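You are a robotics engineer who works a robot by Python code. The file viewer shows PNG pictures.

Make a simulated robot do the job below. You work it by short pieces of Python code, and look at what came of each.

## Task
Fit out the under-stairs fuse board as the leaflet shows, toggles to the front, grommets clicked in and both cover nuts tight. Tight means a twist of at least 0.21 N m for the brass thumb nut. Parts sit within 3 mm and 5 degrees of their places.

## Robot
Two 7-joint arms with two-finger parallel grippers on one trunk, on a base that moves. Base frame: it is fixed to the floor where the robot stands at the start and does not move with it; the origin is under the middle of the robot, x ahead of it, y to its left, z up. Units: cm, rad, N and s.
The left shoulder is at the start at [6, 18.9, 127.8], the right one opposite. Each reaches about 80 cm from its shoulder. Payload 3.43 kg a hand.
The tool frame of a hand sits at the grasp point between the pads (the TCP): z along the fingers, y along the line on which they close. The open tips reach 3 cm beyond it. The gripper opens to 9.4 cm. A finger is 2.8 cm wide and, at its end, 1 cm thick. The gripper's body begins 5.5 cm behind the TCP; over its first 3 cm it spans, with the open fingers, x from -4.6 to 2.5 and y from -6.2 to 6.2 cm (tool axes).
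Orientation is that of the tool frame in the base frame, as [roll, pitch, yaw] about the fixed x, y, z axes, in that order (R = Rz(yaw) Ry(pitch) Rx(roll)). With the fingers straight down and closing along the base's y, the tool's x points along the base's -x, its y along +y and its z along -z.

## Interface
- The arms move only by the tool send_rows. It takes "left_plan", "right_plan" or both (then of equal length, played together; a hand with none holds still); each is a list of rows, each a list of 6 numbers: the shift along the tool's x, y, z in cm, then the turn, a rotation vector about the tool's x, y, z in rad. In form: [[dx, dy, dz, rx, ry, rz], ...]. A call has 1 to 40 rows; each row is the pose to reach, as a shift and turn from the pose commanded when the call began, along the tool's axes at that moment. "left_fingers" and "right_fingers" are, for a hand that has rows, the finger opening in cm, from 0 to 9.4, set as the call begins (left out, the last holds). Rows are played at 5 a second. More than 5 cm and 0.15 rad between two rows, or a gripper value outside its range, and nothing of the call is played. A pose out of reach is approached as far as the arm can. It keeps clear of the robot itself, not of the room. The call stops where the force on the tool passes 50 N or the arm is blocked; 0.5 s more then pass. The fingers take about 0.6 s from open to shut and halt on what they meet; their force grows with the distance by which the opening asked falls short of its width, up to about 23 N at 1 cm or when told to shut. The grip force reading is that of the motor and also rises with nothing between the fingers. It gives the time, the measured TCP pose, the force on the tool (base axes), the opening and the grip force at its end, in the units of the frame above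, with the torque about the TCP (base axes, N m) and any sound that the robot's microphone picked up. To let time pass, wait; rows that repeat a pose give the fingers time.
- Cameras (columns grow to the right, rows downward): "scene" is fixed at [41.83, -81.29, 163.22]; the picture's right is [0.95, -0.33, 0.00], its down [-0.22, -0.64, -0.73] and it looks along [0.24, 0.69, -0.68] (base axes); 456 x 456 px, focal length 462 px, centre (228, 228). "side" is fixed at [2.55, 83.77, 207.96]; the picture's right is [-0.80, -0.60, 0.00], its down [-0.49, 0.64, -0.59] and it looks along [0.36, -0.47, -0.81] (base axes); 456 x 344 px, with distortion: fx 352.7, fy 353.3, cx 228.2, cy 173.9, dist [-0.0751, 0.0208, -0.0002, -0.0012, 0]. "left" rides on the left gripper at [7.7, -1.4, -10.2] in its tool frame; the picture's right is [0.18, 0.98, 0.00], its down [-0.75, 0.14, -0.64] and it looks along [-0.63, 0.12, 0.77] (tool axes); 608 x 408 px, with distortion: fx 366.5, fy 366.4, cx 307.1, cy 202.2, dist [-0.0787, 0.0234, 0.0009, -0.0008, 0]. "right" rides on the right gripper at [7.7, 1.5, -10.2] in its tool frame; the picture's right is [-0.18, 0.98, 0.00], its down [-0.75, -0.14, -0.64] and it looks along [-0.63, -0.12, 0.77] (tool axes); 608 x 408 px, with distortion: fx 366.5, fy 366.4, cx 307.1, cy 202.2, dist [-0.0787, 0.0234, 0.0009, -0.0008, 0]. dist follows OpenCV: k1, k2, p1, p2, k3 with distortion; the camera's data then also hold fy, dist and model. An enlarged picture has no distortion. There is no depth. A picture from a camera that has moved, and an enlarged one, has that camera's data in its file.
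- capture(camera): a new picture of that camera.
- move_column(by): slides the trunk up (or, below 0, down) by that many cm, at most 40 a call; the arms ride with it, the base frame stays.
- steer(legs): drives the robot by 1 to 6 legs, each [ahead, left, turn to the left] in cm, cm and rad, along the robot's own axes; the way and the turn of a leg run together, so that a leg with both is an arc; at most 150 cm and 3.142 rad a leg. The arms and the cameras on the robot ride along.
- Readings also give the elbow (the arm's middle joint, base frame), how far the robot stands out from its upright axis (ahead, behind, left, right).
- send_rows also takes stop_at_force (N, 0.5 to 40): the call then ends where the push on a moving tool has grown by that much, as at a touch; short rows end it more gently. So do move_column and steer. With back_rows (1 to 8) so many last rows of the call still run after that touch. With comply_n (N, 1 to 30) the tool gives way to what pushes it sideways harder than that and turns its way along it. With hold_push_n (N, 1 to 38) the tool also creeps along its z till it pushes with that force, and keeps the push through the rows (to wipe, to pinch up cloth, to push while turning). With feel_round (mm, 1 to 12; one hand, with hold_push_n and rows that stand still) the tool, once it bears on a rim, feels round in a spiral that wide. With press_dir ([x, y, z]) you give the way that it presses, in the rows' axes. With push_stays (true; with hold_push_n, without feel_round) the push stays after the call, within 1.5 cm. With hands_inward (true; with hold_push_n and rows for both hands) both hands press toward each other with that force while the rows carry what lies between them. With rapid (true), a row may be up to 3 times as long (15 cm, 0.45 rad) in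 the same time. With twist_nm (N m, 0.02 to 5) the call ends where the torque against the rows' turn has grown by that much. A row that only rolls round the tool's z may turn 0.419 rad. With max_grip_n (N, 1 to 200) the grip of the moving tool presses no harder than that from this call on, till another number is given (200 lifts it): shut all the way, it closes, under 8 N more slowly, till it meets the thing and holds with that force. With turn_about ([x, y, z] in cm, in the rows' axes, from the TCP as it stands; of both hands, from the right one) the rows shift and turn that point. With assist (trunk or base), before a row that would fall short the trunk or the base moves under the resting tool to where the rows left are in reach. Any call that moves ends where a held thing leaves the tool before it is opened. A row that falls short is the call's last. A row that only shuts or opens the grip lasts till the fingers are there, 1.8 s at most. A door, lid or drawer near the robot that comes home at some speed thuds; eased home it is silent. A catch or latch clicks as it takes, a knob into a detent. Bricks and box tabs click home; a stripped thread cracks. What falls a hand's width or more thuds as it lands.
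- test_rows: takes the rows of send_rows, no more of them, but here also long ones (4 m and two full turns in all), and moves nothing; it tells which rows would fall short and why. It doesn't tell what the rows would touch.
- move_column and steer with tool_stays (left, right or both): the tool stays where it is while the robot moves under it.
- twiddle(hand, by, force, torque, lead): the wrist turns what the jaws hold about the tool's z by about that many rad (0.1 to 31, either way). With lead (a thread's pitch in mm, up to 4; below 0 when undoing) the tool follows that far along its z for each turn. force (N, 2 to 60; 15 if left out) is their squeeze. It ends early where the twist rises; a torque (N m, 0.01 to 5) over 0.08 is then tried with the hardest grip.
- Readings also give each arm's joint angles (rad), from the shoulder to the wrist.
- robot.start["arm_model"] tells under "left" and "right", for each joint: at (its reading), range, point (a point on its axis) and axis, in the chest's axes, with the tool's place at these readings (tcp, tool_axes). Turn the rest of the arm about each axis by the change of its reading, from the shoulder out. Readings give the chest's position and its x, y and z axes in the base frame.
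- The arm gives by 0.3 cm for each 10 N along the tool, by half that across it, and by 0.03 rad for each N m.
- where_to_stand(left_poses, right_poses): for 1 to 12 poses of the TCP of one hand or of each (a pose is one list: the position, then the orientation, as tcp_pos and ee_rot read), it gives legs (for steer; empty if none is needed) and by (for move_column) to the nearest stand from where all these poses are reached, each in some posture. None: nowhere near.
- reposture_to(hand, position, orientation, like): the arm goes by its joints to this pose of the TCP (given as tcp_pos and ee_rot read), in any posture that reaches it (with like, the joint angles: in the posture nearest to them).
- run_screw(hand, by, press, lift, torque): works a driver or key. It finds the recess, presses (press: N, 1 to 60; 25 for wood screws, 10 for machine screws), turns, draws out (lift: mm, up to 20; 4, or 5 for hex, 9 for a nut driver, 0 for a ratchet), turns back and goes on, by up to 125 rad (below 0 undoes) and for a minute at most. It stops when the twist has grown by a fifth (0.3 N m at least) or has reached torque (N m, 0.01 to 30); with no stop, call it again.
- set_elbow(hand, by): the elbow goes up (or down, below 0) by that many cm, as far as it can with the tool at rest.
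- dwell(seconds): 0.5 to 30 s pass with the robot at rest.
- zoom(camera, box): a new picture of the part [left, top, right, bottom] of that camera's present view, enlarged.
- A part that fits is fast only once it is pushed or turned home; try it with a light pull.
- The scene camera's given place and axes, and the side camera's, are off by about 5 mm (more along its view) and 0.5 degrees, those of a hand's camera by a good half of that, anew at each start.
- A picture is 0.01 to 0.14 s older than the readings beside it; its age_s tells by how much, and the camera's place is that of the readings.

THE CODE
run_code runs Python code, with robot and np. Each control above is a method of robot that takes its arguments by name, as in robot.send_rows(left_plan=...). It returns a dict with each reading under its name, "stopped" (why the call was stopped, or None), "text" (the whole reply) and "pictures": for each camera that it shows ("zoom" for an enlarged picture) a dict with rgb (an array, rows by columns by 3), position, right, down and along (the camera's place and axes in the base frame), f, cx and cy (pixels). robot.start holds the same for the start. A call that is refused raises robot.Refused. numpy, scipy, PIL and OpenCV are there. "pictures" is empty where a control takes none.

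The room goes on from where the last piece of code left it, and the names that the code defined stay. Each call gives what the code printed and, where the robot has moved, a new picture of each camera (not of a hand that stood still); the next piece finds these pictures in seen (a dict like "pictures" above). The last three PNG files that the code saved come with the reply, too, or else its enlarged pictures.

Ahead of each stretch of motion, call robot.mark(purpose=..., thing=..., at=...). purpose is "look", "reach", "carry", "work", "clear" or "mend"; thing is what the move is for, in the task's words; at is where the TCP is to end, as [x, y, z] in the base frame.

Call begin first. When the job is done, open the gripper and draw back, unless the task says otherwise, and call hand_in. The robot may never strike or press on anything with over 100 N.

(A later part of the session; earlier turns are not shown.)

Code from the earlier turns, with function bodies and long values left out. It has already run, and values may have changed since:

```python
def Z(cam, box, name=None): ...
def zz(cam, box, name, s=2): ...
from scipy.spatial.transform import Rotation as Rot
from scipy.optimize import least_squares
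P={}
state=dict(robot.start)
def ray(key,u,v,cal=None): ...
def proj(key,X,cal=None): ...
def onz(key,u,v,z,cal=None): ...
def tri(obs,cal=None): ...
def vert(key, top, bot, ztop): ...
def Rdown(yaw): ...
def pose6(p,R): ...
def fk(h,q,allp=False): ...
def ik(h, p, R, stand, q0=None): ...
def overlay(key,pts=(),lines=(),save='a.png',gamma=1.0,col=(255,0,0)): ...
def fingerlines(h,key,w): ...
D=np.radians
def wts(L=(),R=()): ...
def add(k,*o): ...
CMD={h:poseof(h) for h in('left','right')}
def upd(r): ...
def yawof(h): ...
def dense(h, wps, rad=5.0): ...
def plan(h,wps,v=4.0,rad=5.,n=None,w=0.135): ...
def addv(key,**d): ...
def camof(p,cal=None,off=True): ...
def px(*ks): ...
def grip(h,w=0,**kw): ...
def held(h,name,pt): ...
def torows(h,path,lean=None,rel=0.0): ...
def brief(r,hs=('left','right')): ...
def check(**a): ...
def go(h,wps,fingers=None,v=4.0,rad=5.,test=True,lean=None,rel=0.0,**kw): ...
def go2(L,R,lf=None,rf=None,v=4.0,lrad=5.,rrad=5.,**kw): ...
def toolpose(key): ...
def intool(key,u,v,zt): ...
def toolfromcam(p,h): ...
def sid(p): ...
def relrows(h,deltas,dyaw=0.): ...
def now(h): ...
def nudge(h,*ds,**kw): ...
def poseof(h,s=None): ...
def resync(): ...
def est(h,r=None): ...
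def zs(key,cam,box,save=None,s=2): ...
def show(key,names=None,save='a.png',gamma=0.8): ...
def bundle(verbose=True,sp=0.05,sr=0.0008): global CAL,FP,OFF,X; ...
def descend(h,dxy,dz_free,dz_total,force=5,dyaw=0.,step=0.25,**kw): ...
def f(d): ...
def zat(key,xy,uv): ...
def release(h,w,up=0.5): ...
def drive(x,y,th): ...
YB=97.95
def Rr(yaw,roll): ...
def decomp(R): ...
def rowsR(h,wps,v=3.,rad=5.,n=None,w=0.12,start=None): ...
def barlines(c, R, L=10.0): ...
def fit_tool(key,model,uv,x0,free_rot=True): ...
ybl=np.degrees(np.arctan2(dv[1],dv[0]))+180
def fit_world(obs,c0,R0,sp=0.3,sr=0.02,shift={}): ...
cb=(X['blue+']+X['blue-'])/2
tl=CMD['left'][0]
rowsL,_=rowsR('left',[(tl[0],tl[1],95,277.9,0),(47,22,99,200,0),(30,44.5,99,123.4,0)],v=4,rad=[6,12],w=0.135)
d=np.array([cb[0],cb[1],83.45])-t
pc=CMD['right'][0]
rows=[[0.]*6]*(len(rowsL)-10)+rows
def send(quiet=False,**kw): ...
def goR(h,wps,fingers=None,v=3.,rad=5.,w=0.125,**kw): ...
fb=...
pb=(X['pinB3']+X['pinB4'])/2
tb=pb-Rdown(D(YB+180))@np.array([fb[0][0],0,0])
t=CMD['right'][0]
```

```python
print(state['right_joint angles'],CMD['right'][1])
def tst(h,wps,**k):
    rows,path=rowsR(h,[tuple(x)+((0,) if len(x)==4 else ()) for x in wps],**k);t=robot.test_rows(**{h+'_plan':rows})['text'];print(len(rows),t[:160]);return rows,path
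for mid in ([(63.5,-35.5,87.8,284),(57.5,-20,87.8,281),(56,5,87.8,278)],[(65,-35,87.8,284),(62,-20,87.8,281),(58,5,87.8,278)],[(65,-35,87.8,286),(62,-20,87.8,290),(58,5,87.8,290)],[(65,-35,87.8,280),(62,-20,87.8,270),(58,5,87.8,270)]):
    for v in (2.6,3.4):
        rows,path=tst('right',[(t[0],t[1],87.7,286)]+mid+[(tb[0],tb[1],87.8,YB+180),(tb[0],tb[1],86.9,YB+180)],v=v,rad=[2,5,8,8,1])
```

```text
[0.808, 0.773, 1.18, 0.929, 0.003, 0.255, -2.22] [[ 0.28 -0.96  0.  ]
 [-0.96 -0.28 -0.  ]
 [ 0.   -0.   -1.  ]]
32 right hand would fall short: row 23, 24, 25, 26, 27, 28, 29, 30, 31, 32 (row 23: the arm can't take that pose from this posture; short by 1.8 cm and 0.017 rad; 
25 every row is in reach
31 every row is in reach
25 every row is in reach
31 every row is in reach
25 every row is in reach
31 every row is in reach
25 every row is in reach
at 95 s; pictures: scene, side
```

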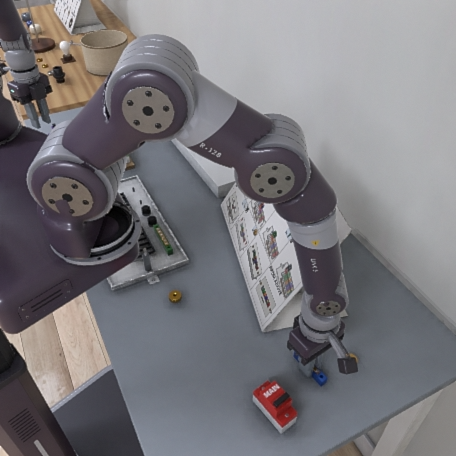

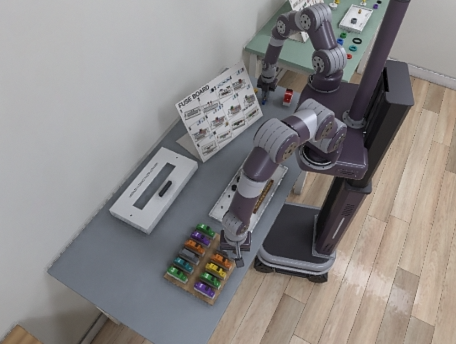

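```python
goR('right',[(t[0],t[1],87.7,286),(64.6,-37,87.8,284),(62,-20,87.8,281),(58,5,87.8,278),(tb[0],tb[1],87.8,YB+180),(tb[0],tb[1],86.9,YB+180)],v=2.6,rad=[2,4,8,8,1])
print(state['right_joint angles'])
zs('R31','right',[100,0,520,280]);show('R31',save='a.png')
zs('S25','scene',[100,150,176,226],'b.png');zs('D15','side',[200,165,276,222],'c.png')
```

```text
t 101.9 stopped: None
  right [50.54 22.74 86.75] yaw 277.76 tilt [-0.    0.31] F [-0.2, -0.1, -0.6] T [0.02, -0.03, -0.01] w 1.29 22.5 cmd-meas [-0.09  0.02  0.1 ]
[-0.916, 1.529, -0.077, 1.011, 0.002, 0.67, -0.351]
R31 {'pinB4': (640, 514), 'pinB3': (569, 181), 'frF+': (1182, 404), 'frB+': (798, 466), 'rimB+': (550, 729), 'scr+': (959, 683)}
at 102 s; pictures: scene, right, side, a.png, b.png, c.png
```

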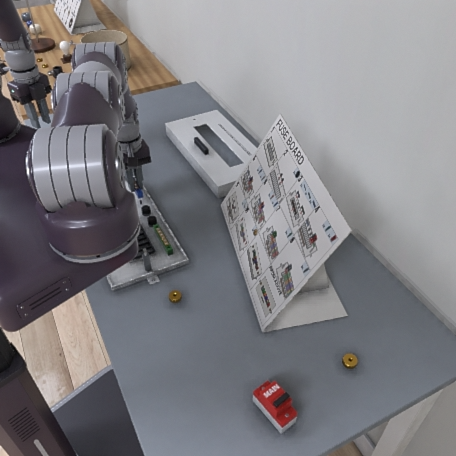

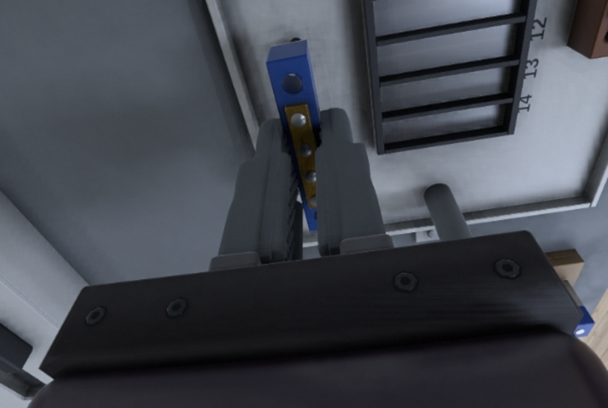

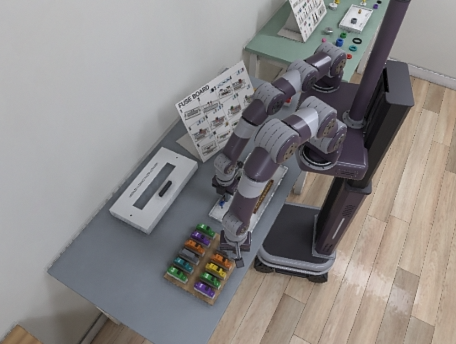

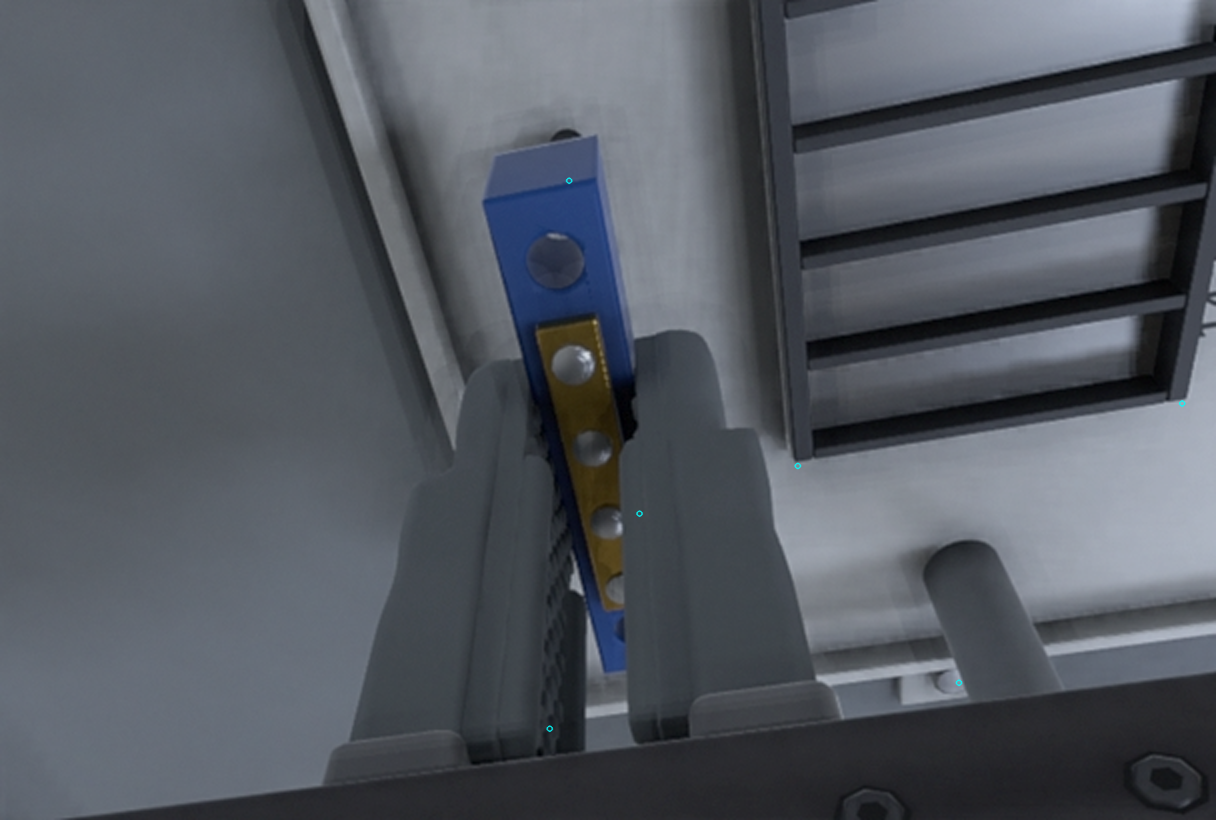

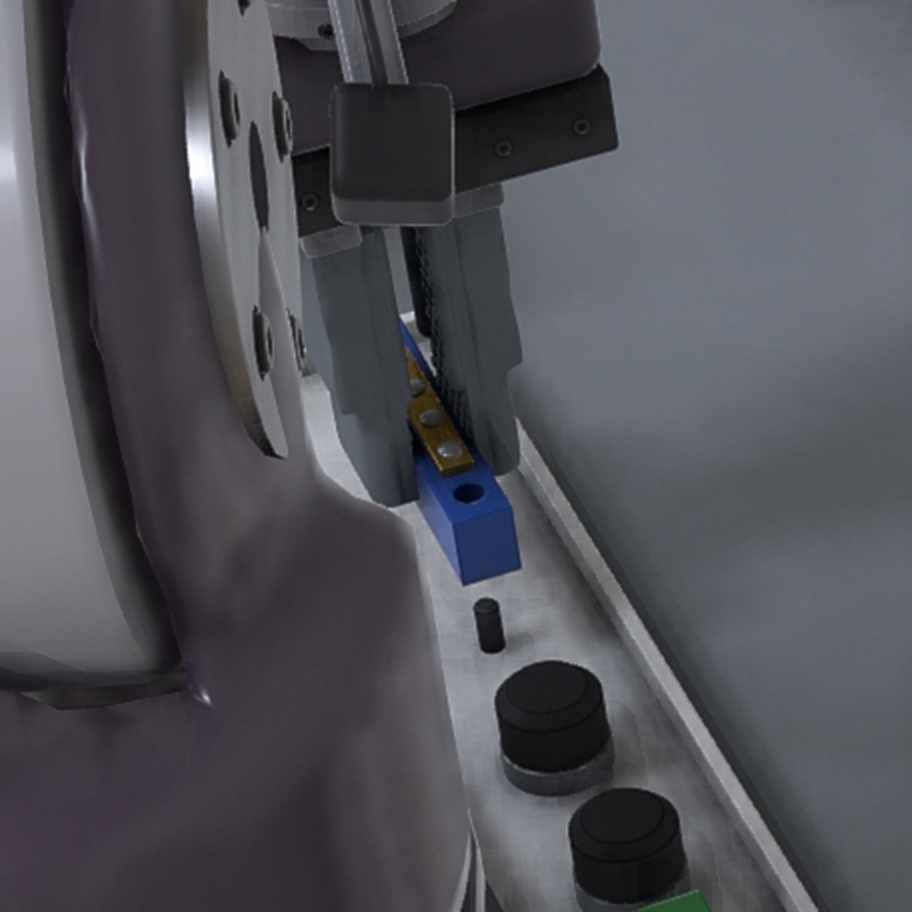

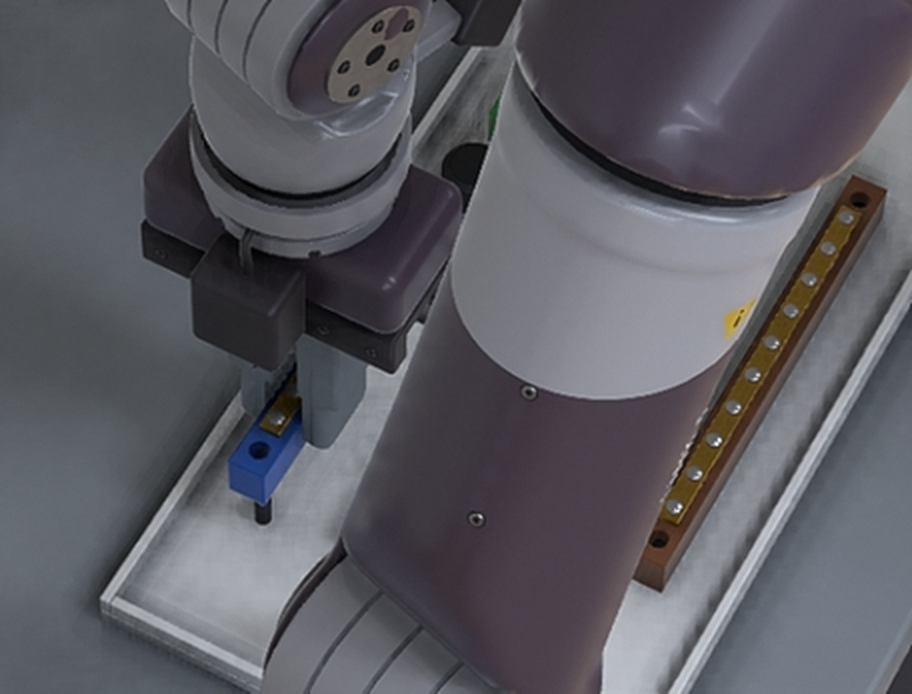

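```python
t,R=poseof('right');f0=np.array([0.06,0.0,1.72])
obs=[('S25',(3.1,0,0),(468,492)),('S25',(4,0.7,0),(454,523)),('S25',(4,-0.7,0),(513,510)),('S25',(4,0.7,1.8),(463,585)),('S25',(4,-0.7,1.8),(521,568)),
('D15',(-3.1,0,0),(259,450)),('D15',(-4,-0.7,0),(229,459)),('D15',(-4,0.7,0),(264,475)),('D15',(-4,0.7,1.8),(264,504))]
sh={'S25':np.array([486,606])-proj('S25',X['pinB3']),'D15':np.array([1.,-1.5])};print(sh,proj('D15',X['pinB4']))
c,Rb,e=fit_world(obs,t+R@f0,R,shift=sh,sr=0.004)
print(c,t+R@f0,e,np.degrees(Rot.from_matrix(Rb@Rdown(D(YB+180)).T).as_rotvec()))
d1=X['pinB3']-(c+Rb@[3.1,0,1.8]);d2=X['pinB4']-(c+Rb@[-3.1,0,1.8]);print('to pins',d1,d2)
hc=np.mean([X['pinB3']-onz('R31',566,147,80.58),X['frB+']-onz('R31',795,461,X['frB+'][2]),X['frF+']-onz('R31',1186,399,X['frB+'][2])],0)
th=P['R31']['tool'][0]+hc;dh=pb-(th+R@[0.06,0,3.5]);print('hand cam',hc,dh)
dd=0.3*(d1+d2)[:2]+0.4*dh[:2];print(dd)
assert np.linalg.norm(dd)<0.3
robot.mark(purpose='work',thing='blue bar',at=[50.4,22.78,84.1])
r=descend('right',dd,1.1,3.2,force=6,step=0.3,dyaw=0.15)
zs('S26','scene',[100,150,176,226],'b.png');zs('D16','side',[200,165,276,222],'c.png')
```

```text
{'S25': array([-0.12,  0.05]), 'D15': array([ 1. , -1.5])} [262.75 502.34]
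[50.5  22.69 85.08] [50.55 22.69 85.03] 3.7629800786725696 [ 0.43  0.12 -0.31]
to pins [-0.06  0.02 -1.5 ] [-0.12  0.   -1.55]
hand cam [-0.03  0.11  0.39] [-0.11 -0.07 -1.86]
[-0.1  -0.02]
t 103.6 stopped: stopped in row 6 (right hand): the force on the tool changed by as much as was asked; the commanded pose now lies on the row's line, as far along as the tool got
  right [50.4  22.81 85.29] yaw 277.91 tilt [0.16 0.06] F [1.6, -2.2, -0.1] T [-0.07, -0.09, 0.06] w 1.29 22.9 cmd-meas [0. 0. 0.]
  > stopped in row 6 (right hand): the force on the tool changed by as much as was asked; the commanded pose now lies on the row's line, as far along as the tool got
at 104 s; pictures: scene, right, side, b.png, c.png
```

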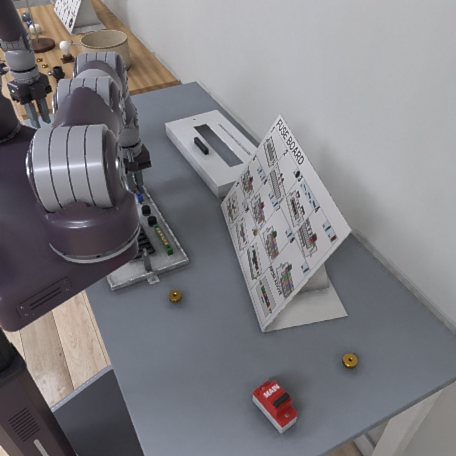

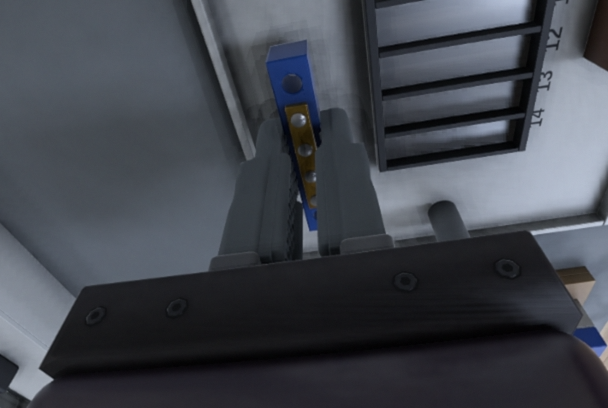

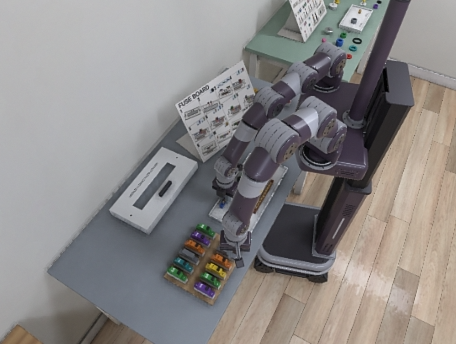

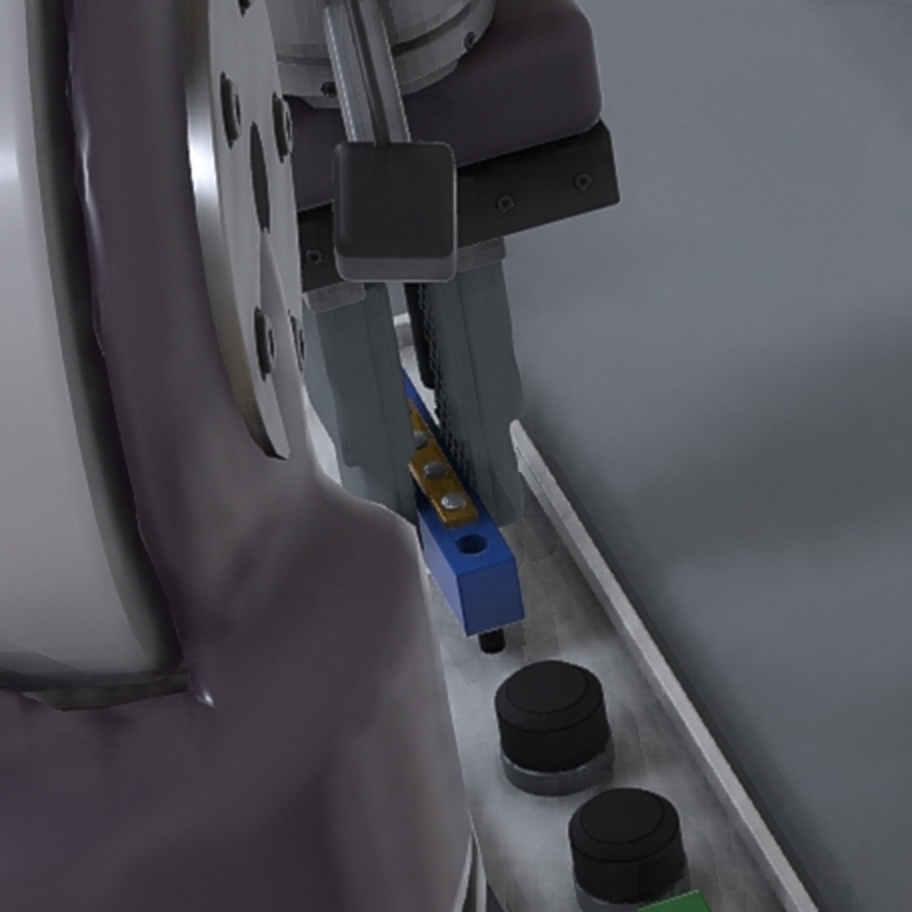

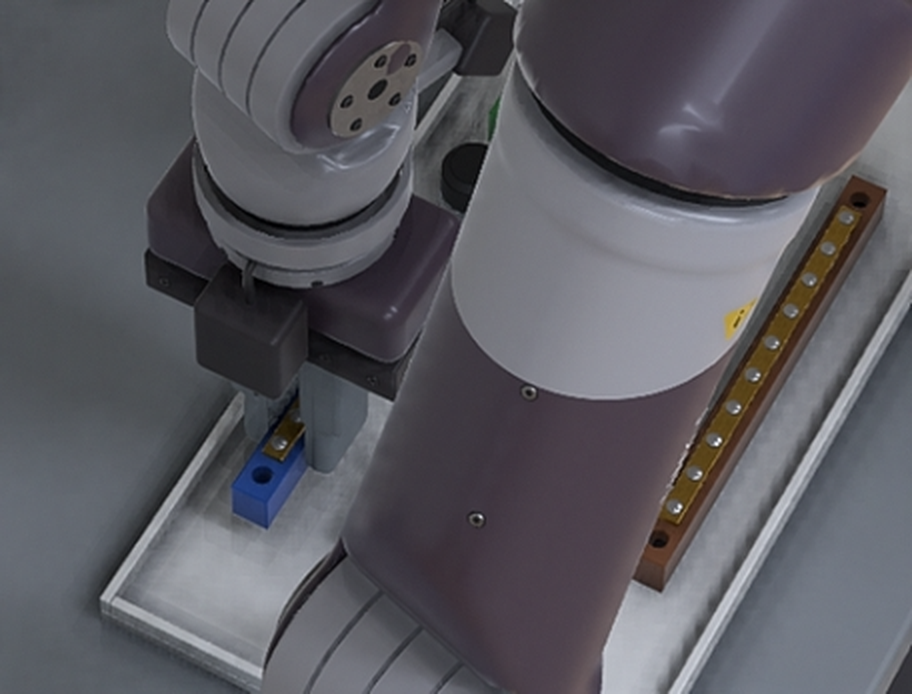

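```python
t,R=poseof('right')
obs=[('S26',(3.1,0,0),(472,544)),('S26',(4,0.7,0),(458,575)),('S26',(4,-0.7,0),(517,562)),('S26',(4,0.7,1.8),(467,637)),('S26',(4,-0.7,1.8),(525,620)),
('D16',(-3.1,0,0),(262,475)),('D16',(-4,-0.7,0),(232,484)),('D16',(-4,0.7,0),(267,499)),('D16',(-4,0.7,1.8),(267,528))]
c,Rb,e=fit_world(obs,t+R@f0,R,shift={'D16':np.array([1.,-1.5])},sr=0.004)
print(c,t+R@f0,e,X['pinB3']-(c+Rb@[3.1,0,1.8]),X['pinB4']-(c+Rb@[-3.1,0,1.8]))
print(np.linalg.norm(X['pinB3']-X['pinB4']))
```

```text
[50.39 22.7  83.58] [50.41 22.75 83.57] 3.587371466912373 [ 0.05  0.02 -0.02] [-0.01 -0.   -0.04]
6.1905803696850885
at 104 s; pictures: none, as the robot has not moved
```

```python
r=nudge('right',*[(0.05,-0.07,-z) for z in (0.0,0.2,0.45,0.7,0.95,1.2,1.45,1.65)],stop_at_force=8)
zs('S27','scene',[100,150,176,226],'b.png')
```

```text
t 106.0 stopped: stopped in row 8 (right hand): the force on the tool changed by as much as was asked; the commanded pose now lies on the row's line, as far along as the tool got
  right [50.42 22.81 84.1 ] yaw 277.91 tilt [0.1  0.02] F [-0.4, -0.9, 0.5] T [-0.1, -0.01, 0.0] w 1.29 23.0 cmd-meas [0. 0. 0.]
  > stopped in row 8 (right hand): the force on the tool changed by as much as was asked; the commanded pose now lies on the row's line, as far along as the tool got
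at 106 s; pictures: scene, right, side, b.png
```

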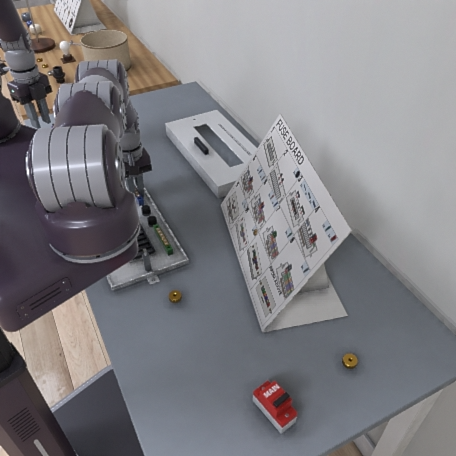

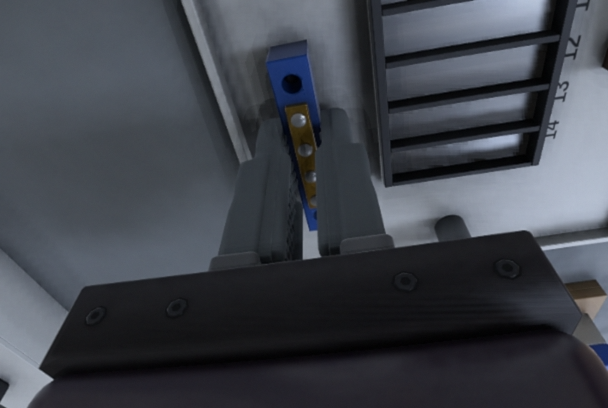

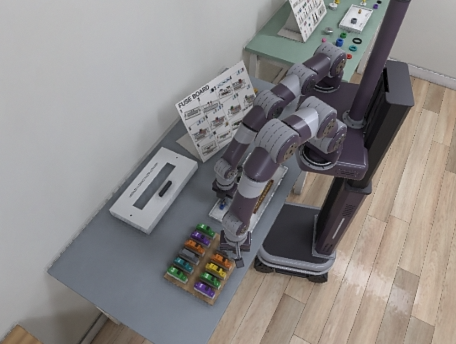

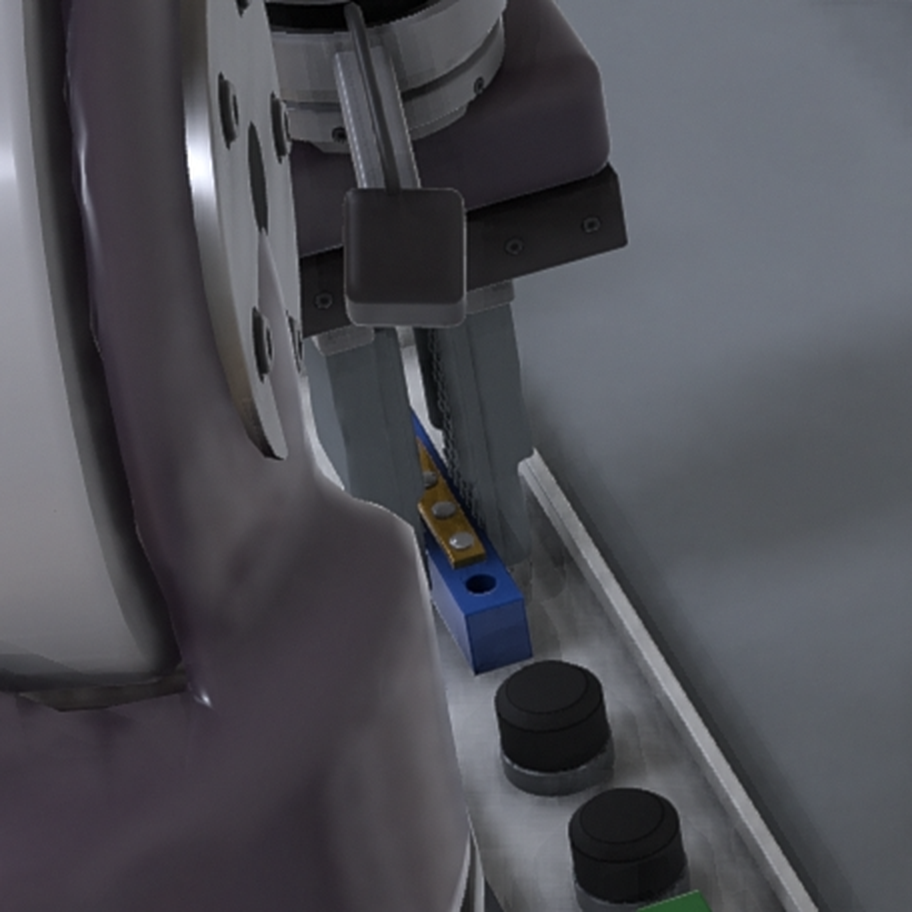

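```python
nudge('right',(0,0,-0.2),(0,0,-0.4))
robot.mark(purpose='clear',thing='blue bar',at=[50.4,22.8,93])
release('right',2.3,up=0.4)
zs('R32','right',[360,0,608,200]);
addv('R31',frB_p=(795,461),frF_p=(1186,399));addv('L17',frB_m=(812,315),frF_m=(1194,392))
sol=bundle(1,sp=0.08)
def board():
    global BC,BR,YB
    d=(X['stud+']-X['stud-'])*1.0+(X['pinB4']-X['pinB1'])+(X['pinF+']-X['pinF-'])+(X['frF+']-X['frF-'])+(X['frB+']-X['frB-'])
    YB=np.degrees(np.arctan2(d[1],d[0]));BR=Rot.from_euler('z',D(YB-90)).as_matrix()
    BC=np.mean([X[k] for k in('stud+','stud-','frF+','frF-','frB+','frB-')],0);BC[2]=0
board();toB=lambda p:BR.T@(np.array(p)-BC);frB=lambda a,b,z:BC+BR@np.array([a,b,z])
print(BC,YB)
for k in ['stud+','stud-','frF+','frF-','frB+','frB-','pinF+','pinF-','pinB1','pinB2','pinB3','pinB4','ring+','ring-']+[k for k in X if k[0]=='m']: print(k,toB(X[k]),end='; ')
zf=X['frB+'][2]
L=[[frB(-3.05,-12.6+1.8*i+s,zf),frB(3.05,-12.6+1.8*i+s,zf)] for i in range(15) for s in(-0.125,0.125)]+[[frB(a,-12.6,zf),frB(a,12.6,zf)] for a in(-3.05,3.05)]
overlay('R32',lines=L,save='a.png',gamma=0.6);overlay('R32',save='b.png',gamma=0.6)
```

```text
t 106.6 stopped: None
  right [50.41 22.81 84.09] yaw 277.91 tilt [0.2  0.02] F [-0.6, 0.2, 7.9] T [-0.22, -0.02, 0.01] w 1.29 23.2 cmd-meas [ 0.01 -0.   -0.39]
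t 108.0 stopped: None
  right [50.44 22.64 84.17] yaw 277.93 tilt [ 0.15 -0.03] F [0.3, 0.3, 0.2] T [0.01, -0.02, 0.02] w 2.27 0.0 cmd-meas [-0.02  0.17 -0.08]
cost 123.7 788 [1.39 0.1  2.98]
scene [0.02 0.15 1.31] [-0.22 -0.2   0.19]
side [ 0.05 -0.19 -0.22] [-0.11 -0.05  0.11]
left [-0.21 -0.13  0.06] [-0.13 -0.06 -0.48]
right [-0.05  0.07 -0.33] [-0.08 -0.    0.19]
[45.47 11.93  0.  ] 97.98127759893542
stud+ [-0.02 16.78 87.37]; stud- [ -0.03 -16.82  87.38]; frF+ [-3.36 12.75 81.51]; frF- [ -3.38 -12.7   81.51]; frB+ [ 3.38 12.75 81.51]; frB- [  3.41 -12.75  81.51]; pinF+ [-6.4   8.06 81.76]; pinF- [-6.42 -8.1  81.76]; pinB1 [  6.4  -14.12  81.76]; pinB2 [ 6.41 -5.92 81.76]; pinB3 [ 6.4   6.89 81.76]; pinB4 [ 6.37 13.08 81.76]; ring+ [ 6.4   2.39 81.16]; ring- [ 6.39 -2.4  81.16]; mF1f [-8.95 26.97 85.03]; mF1b [-2.72 26.97 85.02]; mF3f [-8.96 35.02 85.02]; mF3b [-2.73 34.97 85.02]; mF4f [-8.91 38.98 85.02]; mF4b [-2.74 38.95 85.02]; mF5f [-8.97 42.99 85.02]; mF5b [-2.73 42.99 85.02]; mF6f [-8.97 47.   85.02]; mF6b [-2.72 47.01 85.02]; mB1f [ 2.66 26.94 85.02]; mB1b [ 8.87 26.99 85.02]; mB2f [ 2.68 30.98 85.02]; mB2b [ 8.92 30.99 85.02]; mB3f [ 2.65 34.97 85.02]; mB5f [ 2.65 42.98 85.02]; mB5b [ 8.93 43.02 85.02]; mB6f [ 2.66 46.99 85.02]; mB6b [ 8.93 47.02 85.02];
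at 108 s; pictures: scene, right, side, a.png, b.png
```

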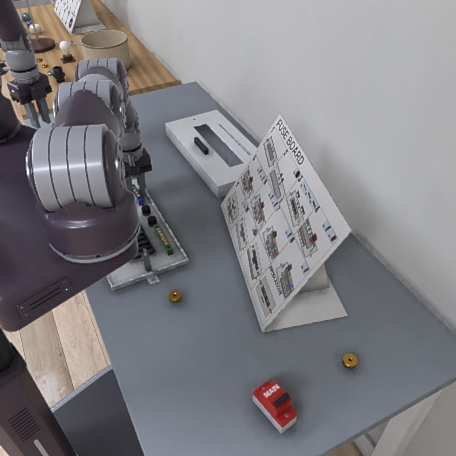

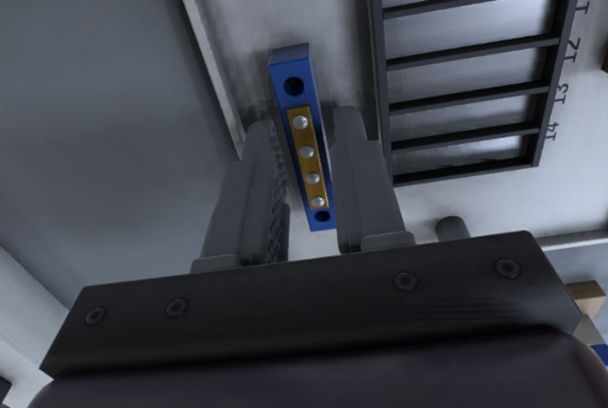

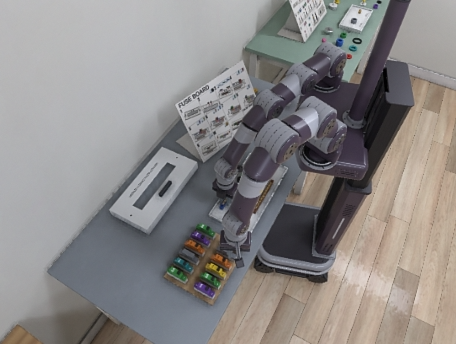

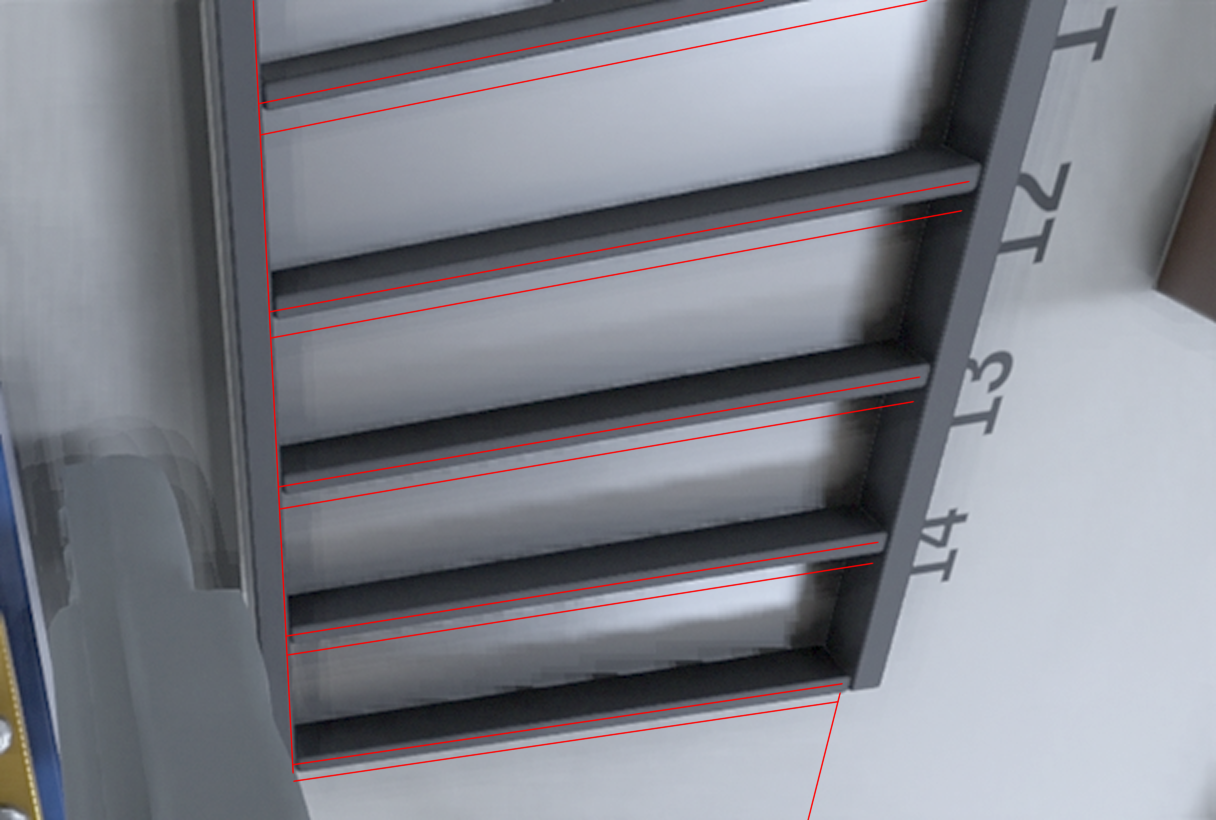

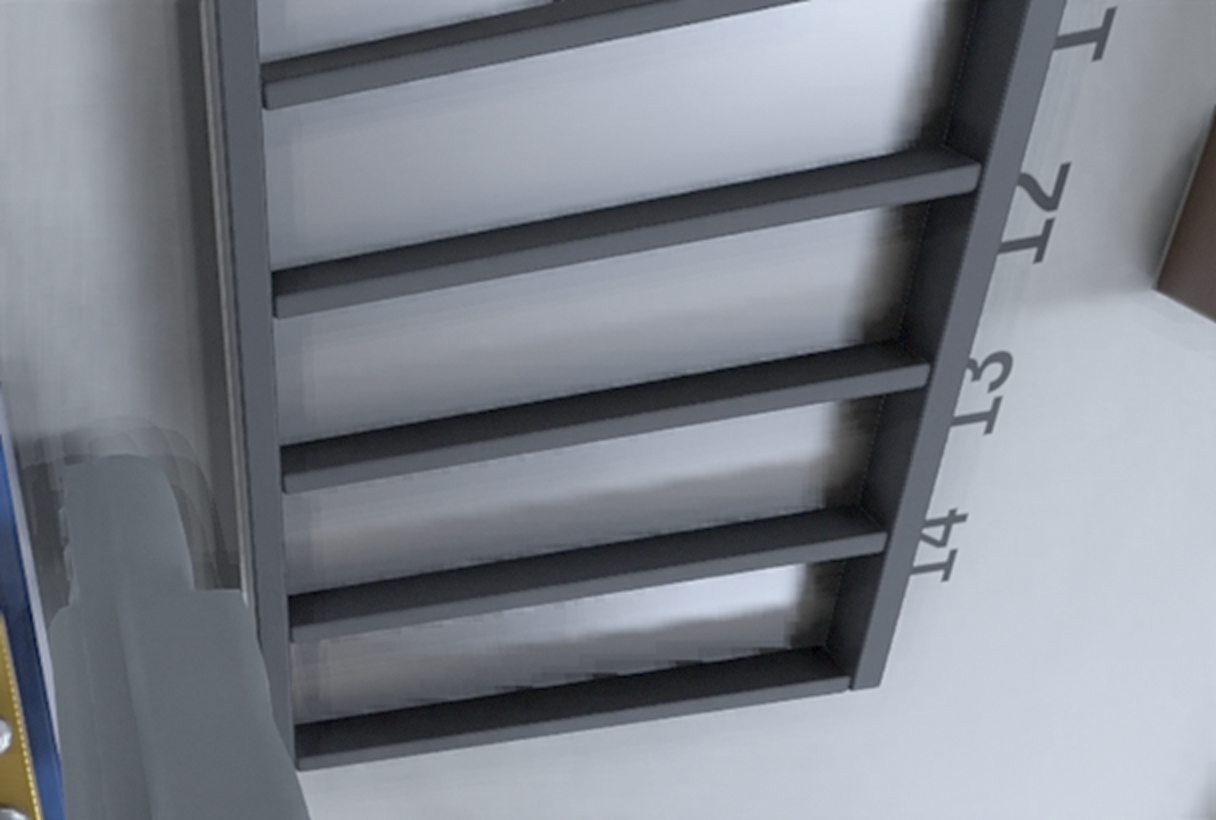

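```python
def mainpts(x):
    cx,cy,yaw,L,W,zs_,Ln,zn,zb,Lf,Wf=x;Rm=Rot.from_euler('z',yaw).as_matrix();T=lambda a,b,z:np.array([cx,cy,0])+Rm@np.array([a,b,z])
    # a points to the back (label end); b to the left of a
    return [(T(Ln/2,W/2,zn),(265,285)),(T(Ln/2,-W/2,zn),(441,152)),(T(-Ln/2,-W/2,zn),(648,379)),(T(-Ln/2,W/2,zn),(470,520)),
            (T(L/2,W/2,zs_),(185,279)),(T(L/2,-W/2,zs_),(359,146)),(T(-L/2,-W/2,zs_),(714,537)),(T(-L/2,W/2,zs_),(537,684)),
            (T(-L/2,W/2,zb),(521,791)),(T(L/2,W/2,zb),(177,388)),(T(-L/2,-W/2,zb),(691,649)),(T(-Ln/2,W/2,zs_),(462,587)),
            (T(-Lf/2,Wf/2,80.03),(483,759)),(T(Lf/2,Wf/2,80.03),(217,453)),(T(-3.12,0,zs_+0.05),(590,565)),(T(3.12,0,zs_+0.05),(304,247))]
s=least_squares(lambda x:np.r_[np.concatenate([proj('S6',p)-uv for p,uv in mainpts(x)]),(x[10]-3.15)*20],[62.1,-46.5,D(108.7),7.8,3.5,84.3,4.4,86.4,80.8,5.9,3.2])
MM=s.x;print(MM,np.degrees(MM[2]),np.abs(s.fun).max())
print([toB(onz('R32',u,v,zf)) for u,v in [(264,80),(265,110),(275,292),(276,319),(978,165),(974,191),(929,366),(925,387),(884,534),(881,553),(848,691),(880,686)]])
```

```text
[ 62.19 -46.47   1.9    7.75   3.42  84.35   4.42  86.55  80.78   5.99   3.19] 108.83300563405118 4.146050582741282
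[array([ 3.  ,  5.1 , 81.51]), array([ 3.  ,  5.33, 81.51]), array([ 2.99,  6.9 , 81.51]), array([ 2.99,  7.15, 81.51]), array([-3.09,  6.94, 81.51]), array([-3.11,  7.17, 81.51]), array([-3.11,  8.78, 81.51]), array([-3.12,  8.99, 81.51]), array([-3.09, 10.58, 81.51]), array([-3.11, 10.81, 81.51]), array([-3.13, 12.59, 81.51]), array([-3.47, 12.59, 81.51])]
at 108 s; pictures: none, as the robot has not moved
```

```python
ym=np.degrees(MM[2])+90
robot.mark(purpose='reach',thing='main switch',at=[MM[0],MM[1],87.6])
t=CMD['right'][0]
wps=[(t[0],t[1],94,278),(61,-12,95,245),(MM[0],MM[1],95,ym),(MM[0],MM[1],91.5,ym)]
rows,path=rowsR('right',[w+(0,) for w in wps],v=4,rad=[6,14,5],w=0.13);check(right_plan=rows)
send(right_plan=rows[:3],quiet=True) if False else None
send(right_plan=rows,right_fingers=2.6)
print(state['right_joint angles'])
def modlines(c,R,W=1.72,top=True):
    # c: middle of the foot's underside; R columns: a (back), b, up
    T=lambda a,b,z:c+R@np.array([a,b,z]);L=[]
    for l,w,z in((7.78,W,0.75),(7.78,W,4.3),(4.4,W,6.5),(5.96,W-0.3,0)): L.append([T(l/2,w/2,z),T(l/2,-w/2,z),T(-l/2,-w/2,z),T(-l/2,w/2,z),T(l/2,w/2,z)])
    return L
zs('R33','right',[100,0,520,280]);overlay('R33',lines=modlines(np.array([MM[0],MM[1],80.03]),Rot.from_euler('z',MM[2]).as_matrix(),3.47),save='a.png',gamma=0.8,col=(0,255,0))
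```

```text
t 114.2 stopped: None
  right [ 62.07 -46.72  91.63] yaw 199.04 tilt [ 0.26 -0.2 ] F [0.5, 0.1, -0.3] T [0.04, -0.01, 0.01] w 2.63 0.0 cmd-meas [ 0.07  0.16 -0.09]
[1.133, 0.749, 0.576, 1.874, -0.009, -0.063, -1.014]
at 114 s; pictures: scene, right, side, a.png
```

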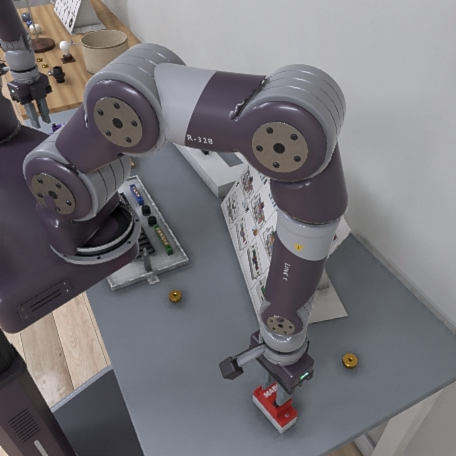

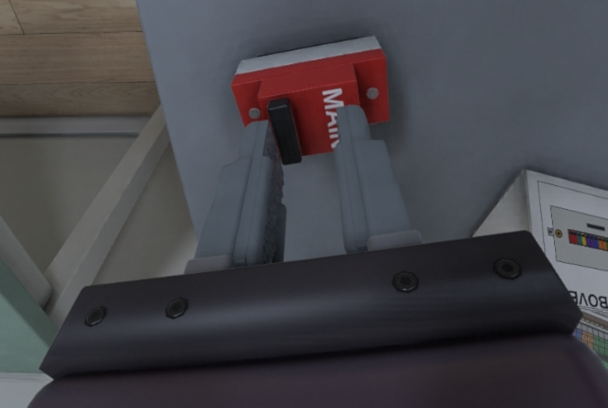

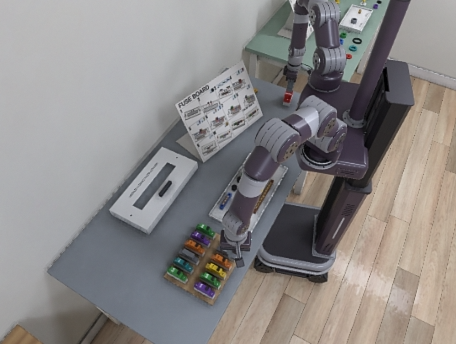

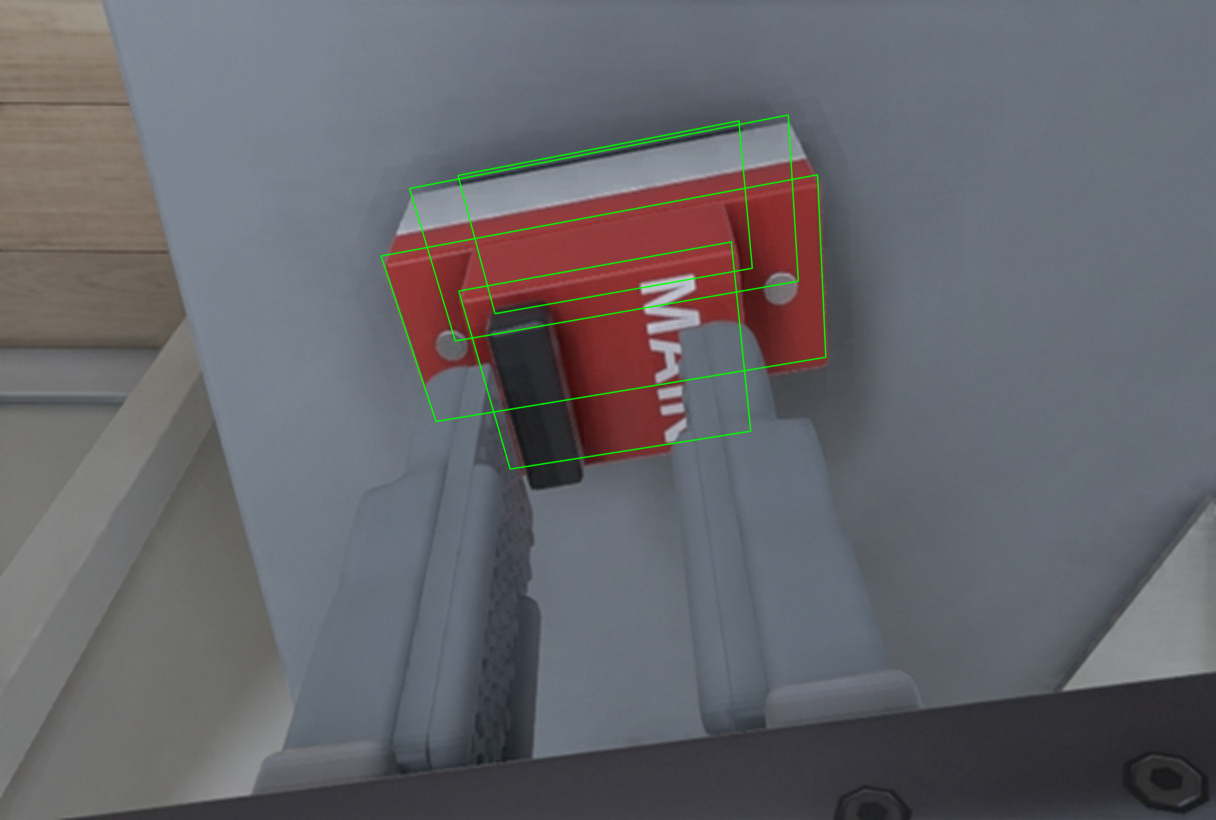

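```python
Rm=Rot.from_euler('z',MM[2]).as_matrix();W=3.47
obs=[('R33',m,uv) for m,uv in [((-3.12,0,4.35),(452,345)),((3.12,0,4.35),(780,288)),((-3.88,W/2,4.3),(385,266)),((3.88,W/2,4.3),(818,183)),((-3.88,W/2,0.75),(412,195)),((3.88,W/2,0.75),(789,122)),((-2.2,W/2,6.5),(463,302)),((2.2,W/2,6.5),(733,251))]]
c,Rb,e=fit_world(obs,np.array([MM[0],MM[1],80.03]),Rm,sp=0.15,sr=0.003);t,R=toolpose('R33')
d=c+[0,0,7.58]-t;dy=np.degrees(np.arctan2(Rb[1,1],Rb[0,1])-np.arctan2(R[1,0],R[0,0]));dy=(dy+180)%360-180;print(c,e,d,dy)
rows=relrows('right',[d*[f2,f2,f] for f,f2 in((0.02,0.2),(0.08,0.5),(0.2,0.8),(0.42,1),(0.68,1),(0.9,1),(1,1))],dy)
send(right_plan=rows,right_fingers=6.2)
zs('R34','right',[100,0,520,280])
grip('right')
zs('R35','right',[150,0,470,215]);t,R=toolpose('R35')
MT=np.array([[0,1,0],[1,0,0],[0,0,-1.]])  # module axes (a,b,up) in tool axes
overlay('R35',lines=modlines(t+R@[0,0,7.58],R@MT,3.47),save='a.png',gamma=0.7,col=(0,255,0))
```

```text
[ 62.32 -46.41  80.04] 1.3370288603887277 [ 0.18  0.24 -4.08] -0.08401564332694988
t 115.9 stopped: None
  right [ 62.38 -46.25  87.58] yaw 199.02 tilt [ 0.18 -0.13] F [-0.6, 0.2, -0.4] T [-0.01, -0.02, -0.02] w 6.21 0.0 cmd-meas [-0.04 -0.05 -0.07]
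t 116.9 stopped: None
  right [ 62.44 -46.27  87.65] yaw 198.61 tilt [ 0.03 -0.25] F [-0.9, -0.9, 2.5] T [0.02, 0.02, 0.02] w 4.45 23.0 cmd-meas [-0.09 -0.03 -0.14]
  > left_mean force: [-0.11, 0.08, -0.37]
  > right_mean force: [-0.22, -0.19, 1.18]
at 117 s; pictures: scene, right, side, a.png
```

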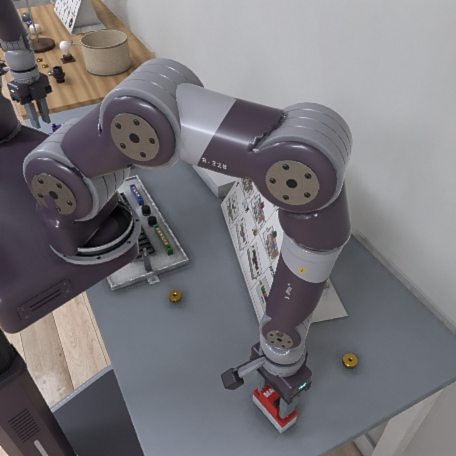

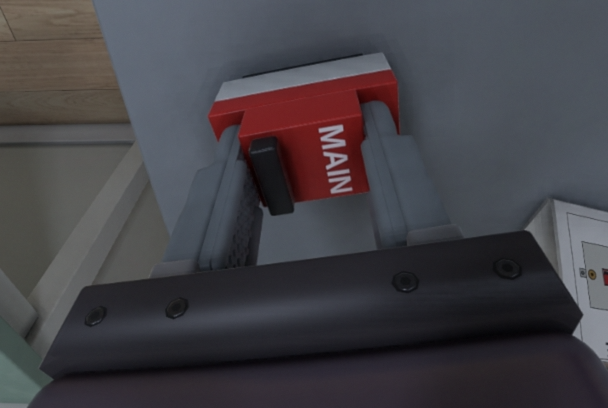

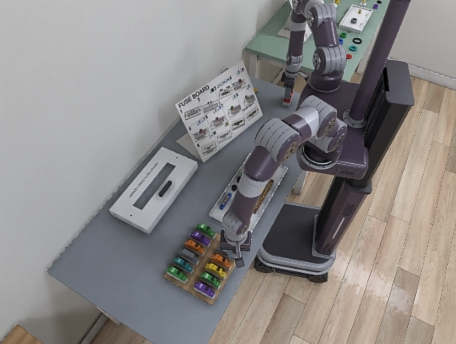

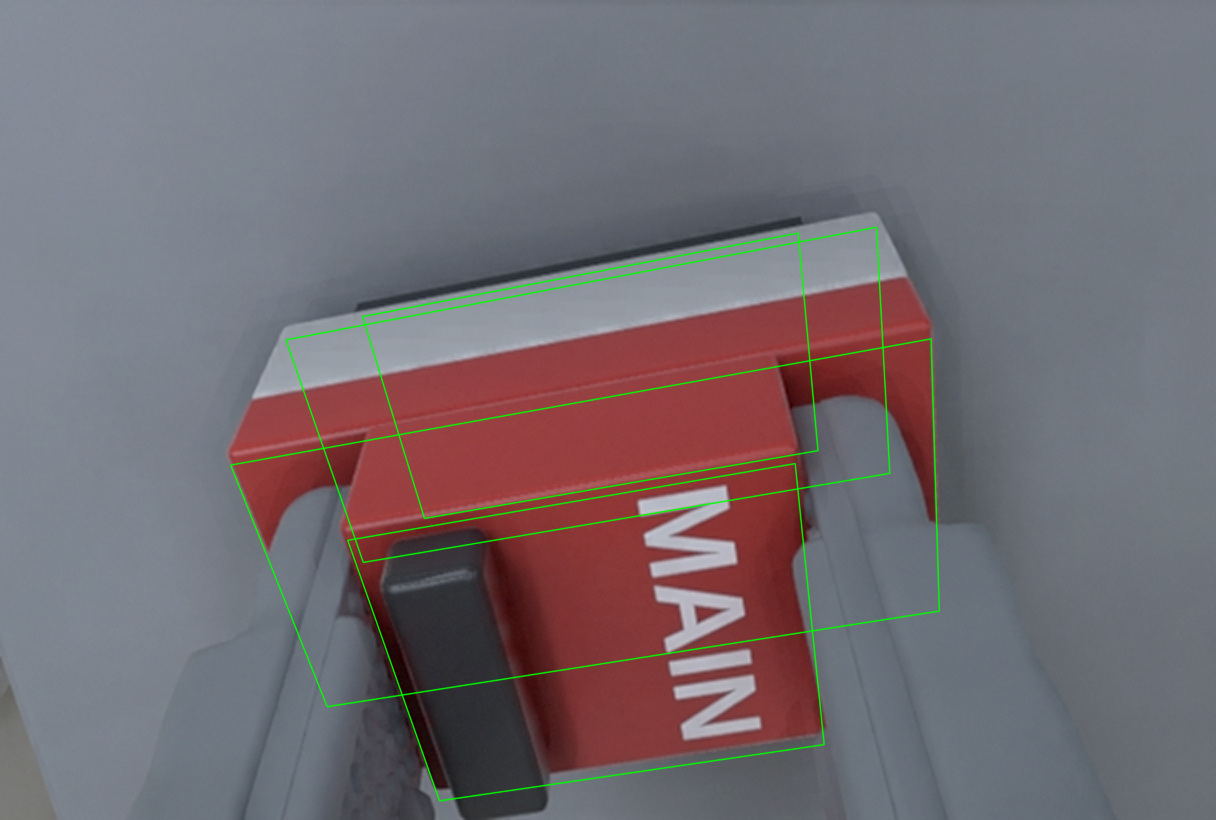

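```python
def modpt(dim,kind,sa,sb,W):
    L,Ln,Lf,hb,hs,hn,rec=dim
    return {'foot':(sa*Lf/2,sb*(W/2-rec),0),'bot':(sa*L/2,sb*W/2,hb),'sh':(sa*L/2,sb*W/2,hs),'nose':(sa*Ln/2,sb*W/2,hn)}[kind]
o35=[('foot',-1,1,(359,304)),('foot',1,1,(801,217)),('bot',-1,1,(284,328)),('bot',1,1,(877,212)),('sh',-1,1,(229,456)),('sh',1,1,(932,326)),('nose',-1,1,(341,531)),('nose',1,1,(798,447)),('nose',1,-1,(822,735))]
o6=[('nose',1,1,(265,284)),('nose',1,-1,(441,151)),('nose',-1,-1,(650,379)),('sh',1,1,(184,278)),('sh',1,-1,(359,145)),('sh',-1,-1,(716,537)),('bot',-1,1,(521,792)),('bot',1,1,(176,388)),('bot',-1,-1,(692,649)),('foot',-1,1,(483,760)),('foot',1,1,(217,453))]
t35,R35=toolpose('R35')
def f(x):
    dim=x[:7];W=x[7];pt=x[8:11];Rt=R35@Rot.from_rotvec(x[11:14]).as_matrix()@MT;Rm=Rot.from_euler('z',x[16]).as_matrix()
    r=[proj('R35',t35+R35@pt+Rt@modpt(dim,k,a,b,W))-uv for k,a,b,uv in o35]+[proj('S6',np.array([x[14],x[15],80.03])+Rm@modpt(dim,k,a,b,W))-uv for k,a,b,uv in o6]
    return np.r_[np.concatenate(r)/1.5,x[11:14]/0.005,(pt[2]-7.58)/0.08,(dim[1]-4.5)/0.03]
s=least_squares(f,np.r_[7.8,4.5,6,0.75,4.3,6.5,0.15,3.47,0.2,0,7.58,0,0,0,MM[:3]]);DIM=s.x[:7];print(DIM,s.x[7],s.x[8:11],np.degrees(s.x[11:14]),np.abs(s.fun).max())
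HM=s.x[8:11].copy()
tm=frB(0,-10.8,0)-Rdown(D(YB))@np.array([HM[0],HM[1],0]);zh=81.51+HM[2]+0.8;print(tm,zh)
t=CMD['right'][0];ap=frB(9,-11.2,0)
wps=[(t[0],t[1],91.2,ym),(61.5,-32,91.3,ym-25),(59,-8,91.3,YB+14),(ap[0],ap[1],91.3,YB),(tm[0],tm[1],91.2,YB),(tm[0],tm[1],zh,YB)]
rows,path=tst('right',wps,v=2.6,rad=[2,8,6,4,1])
```

```text
[7.78 4.46 6.01 0.72 4.3  6.51 0.11] 3.4541687918329034 [0.16 0.03 7.59] [-0.21  0.16 -0.19] 3.055994902789886
[46.97  1.08  0.  ] 89.90180667758013
27 every row is in reach
at 117 s; pictures: scene, side
```

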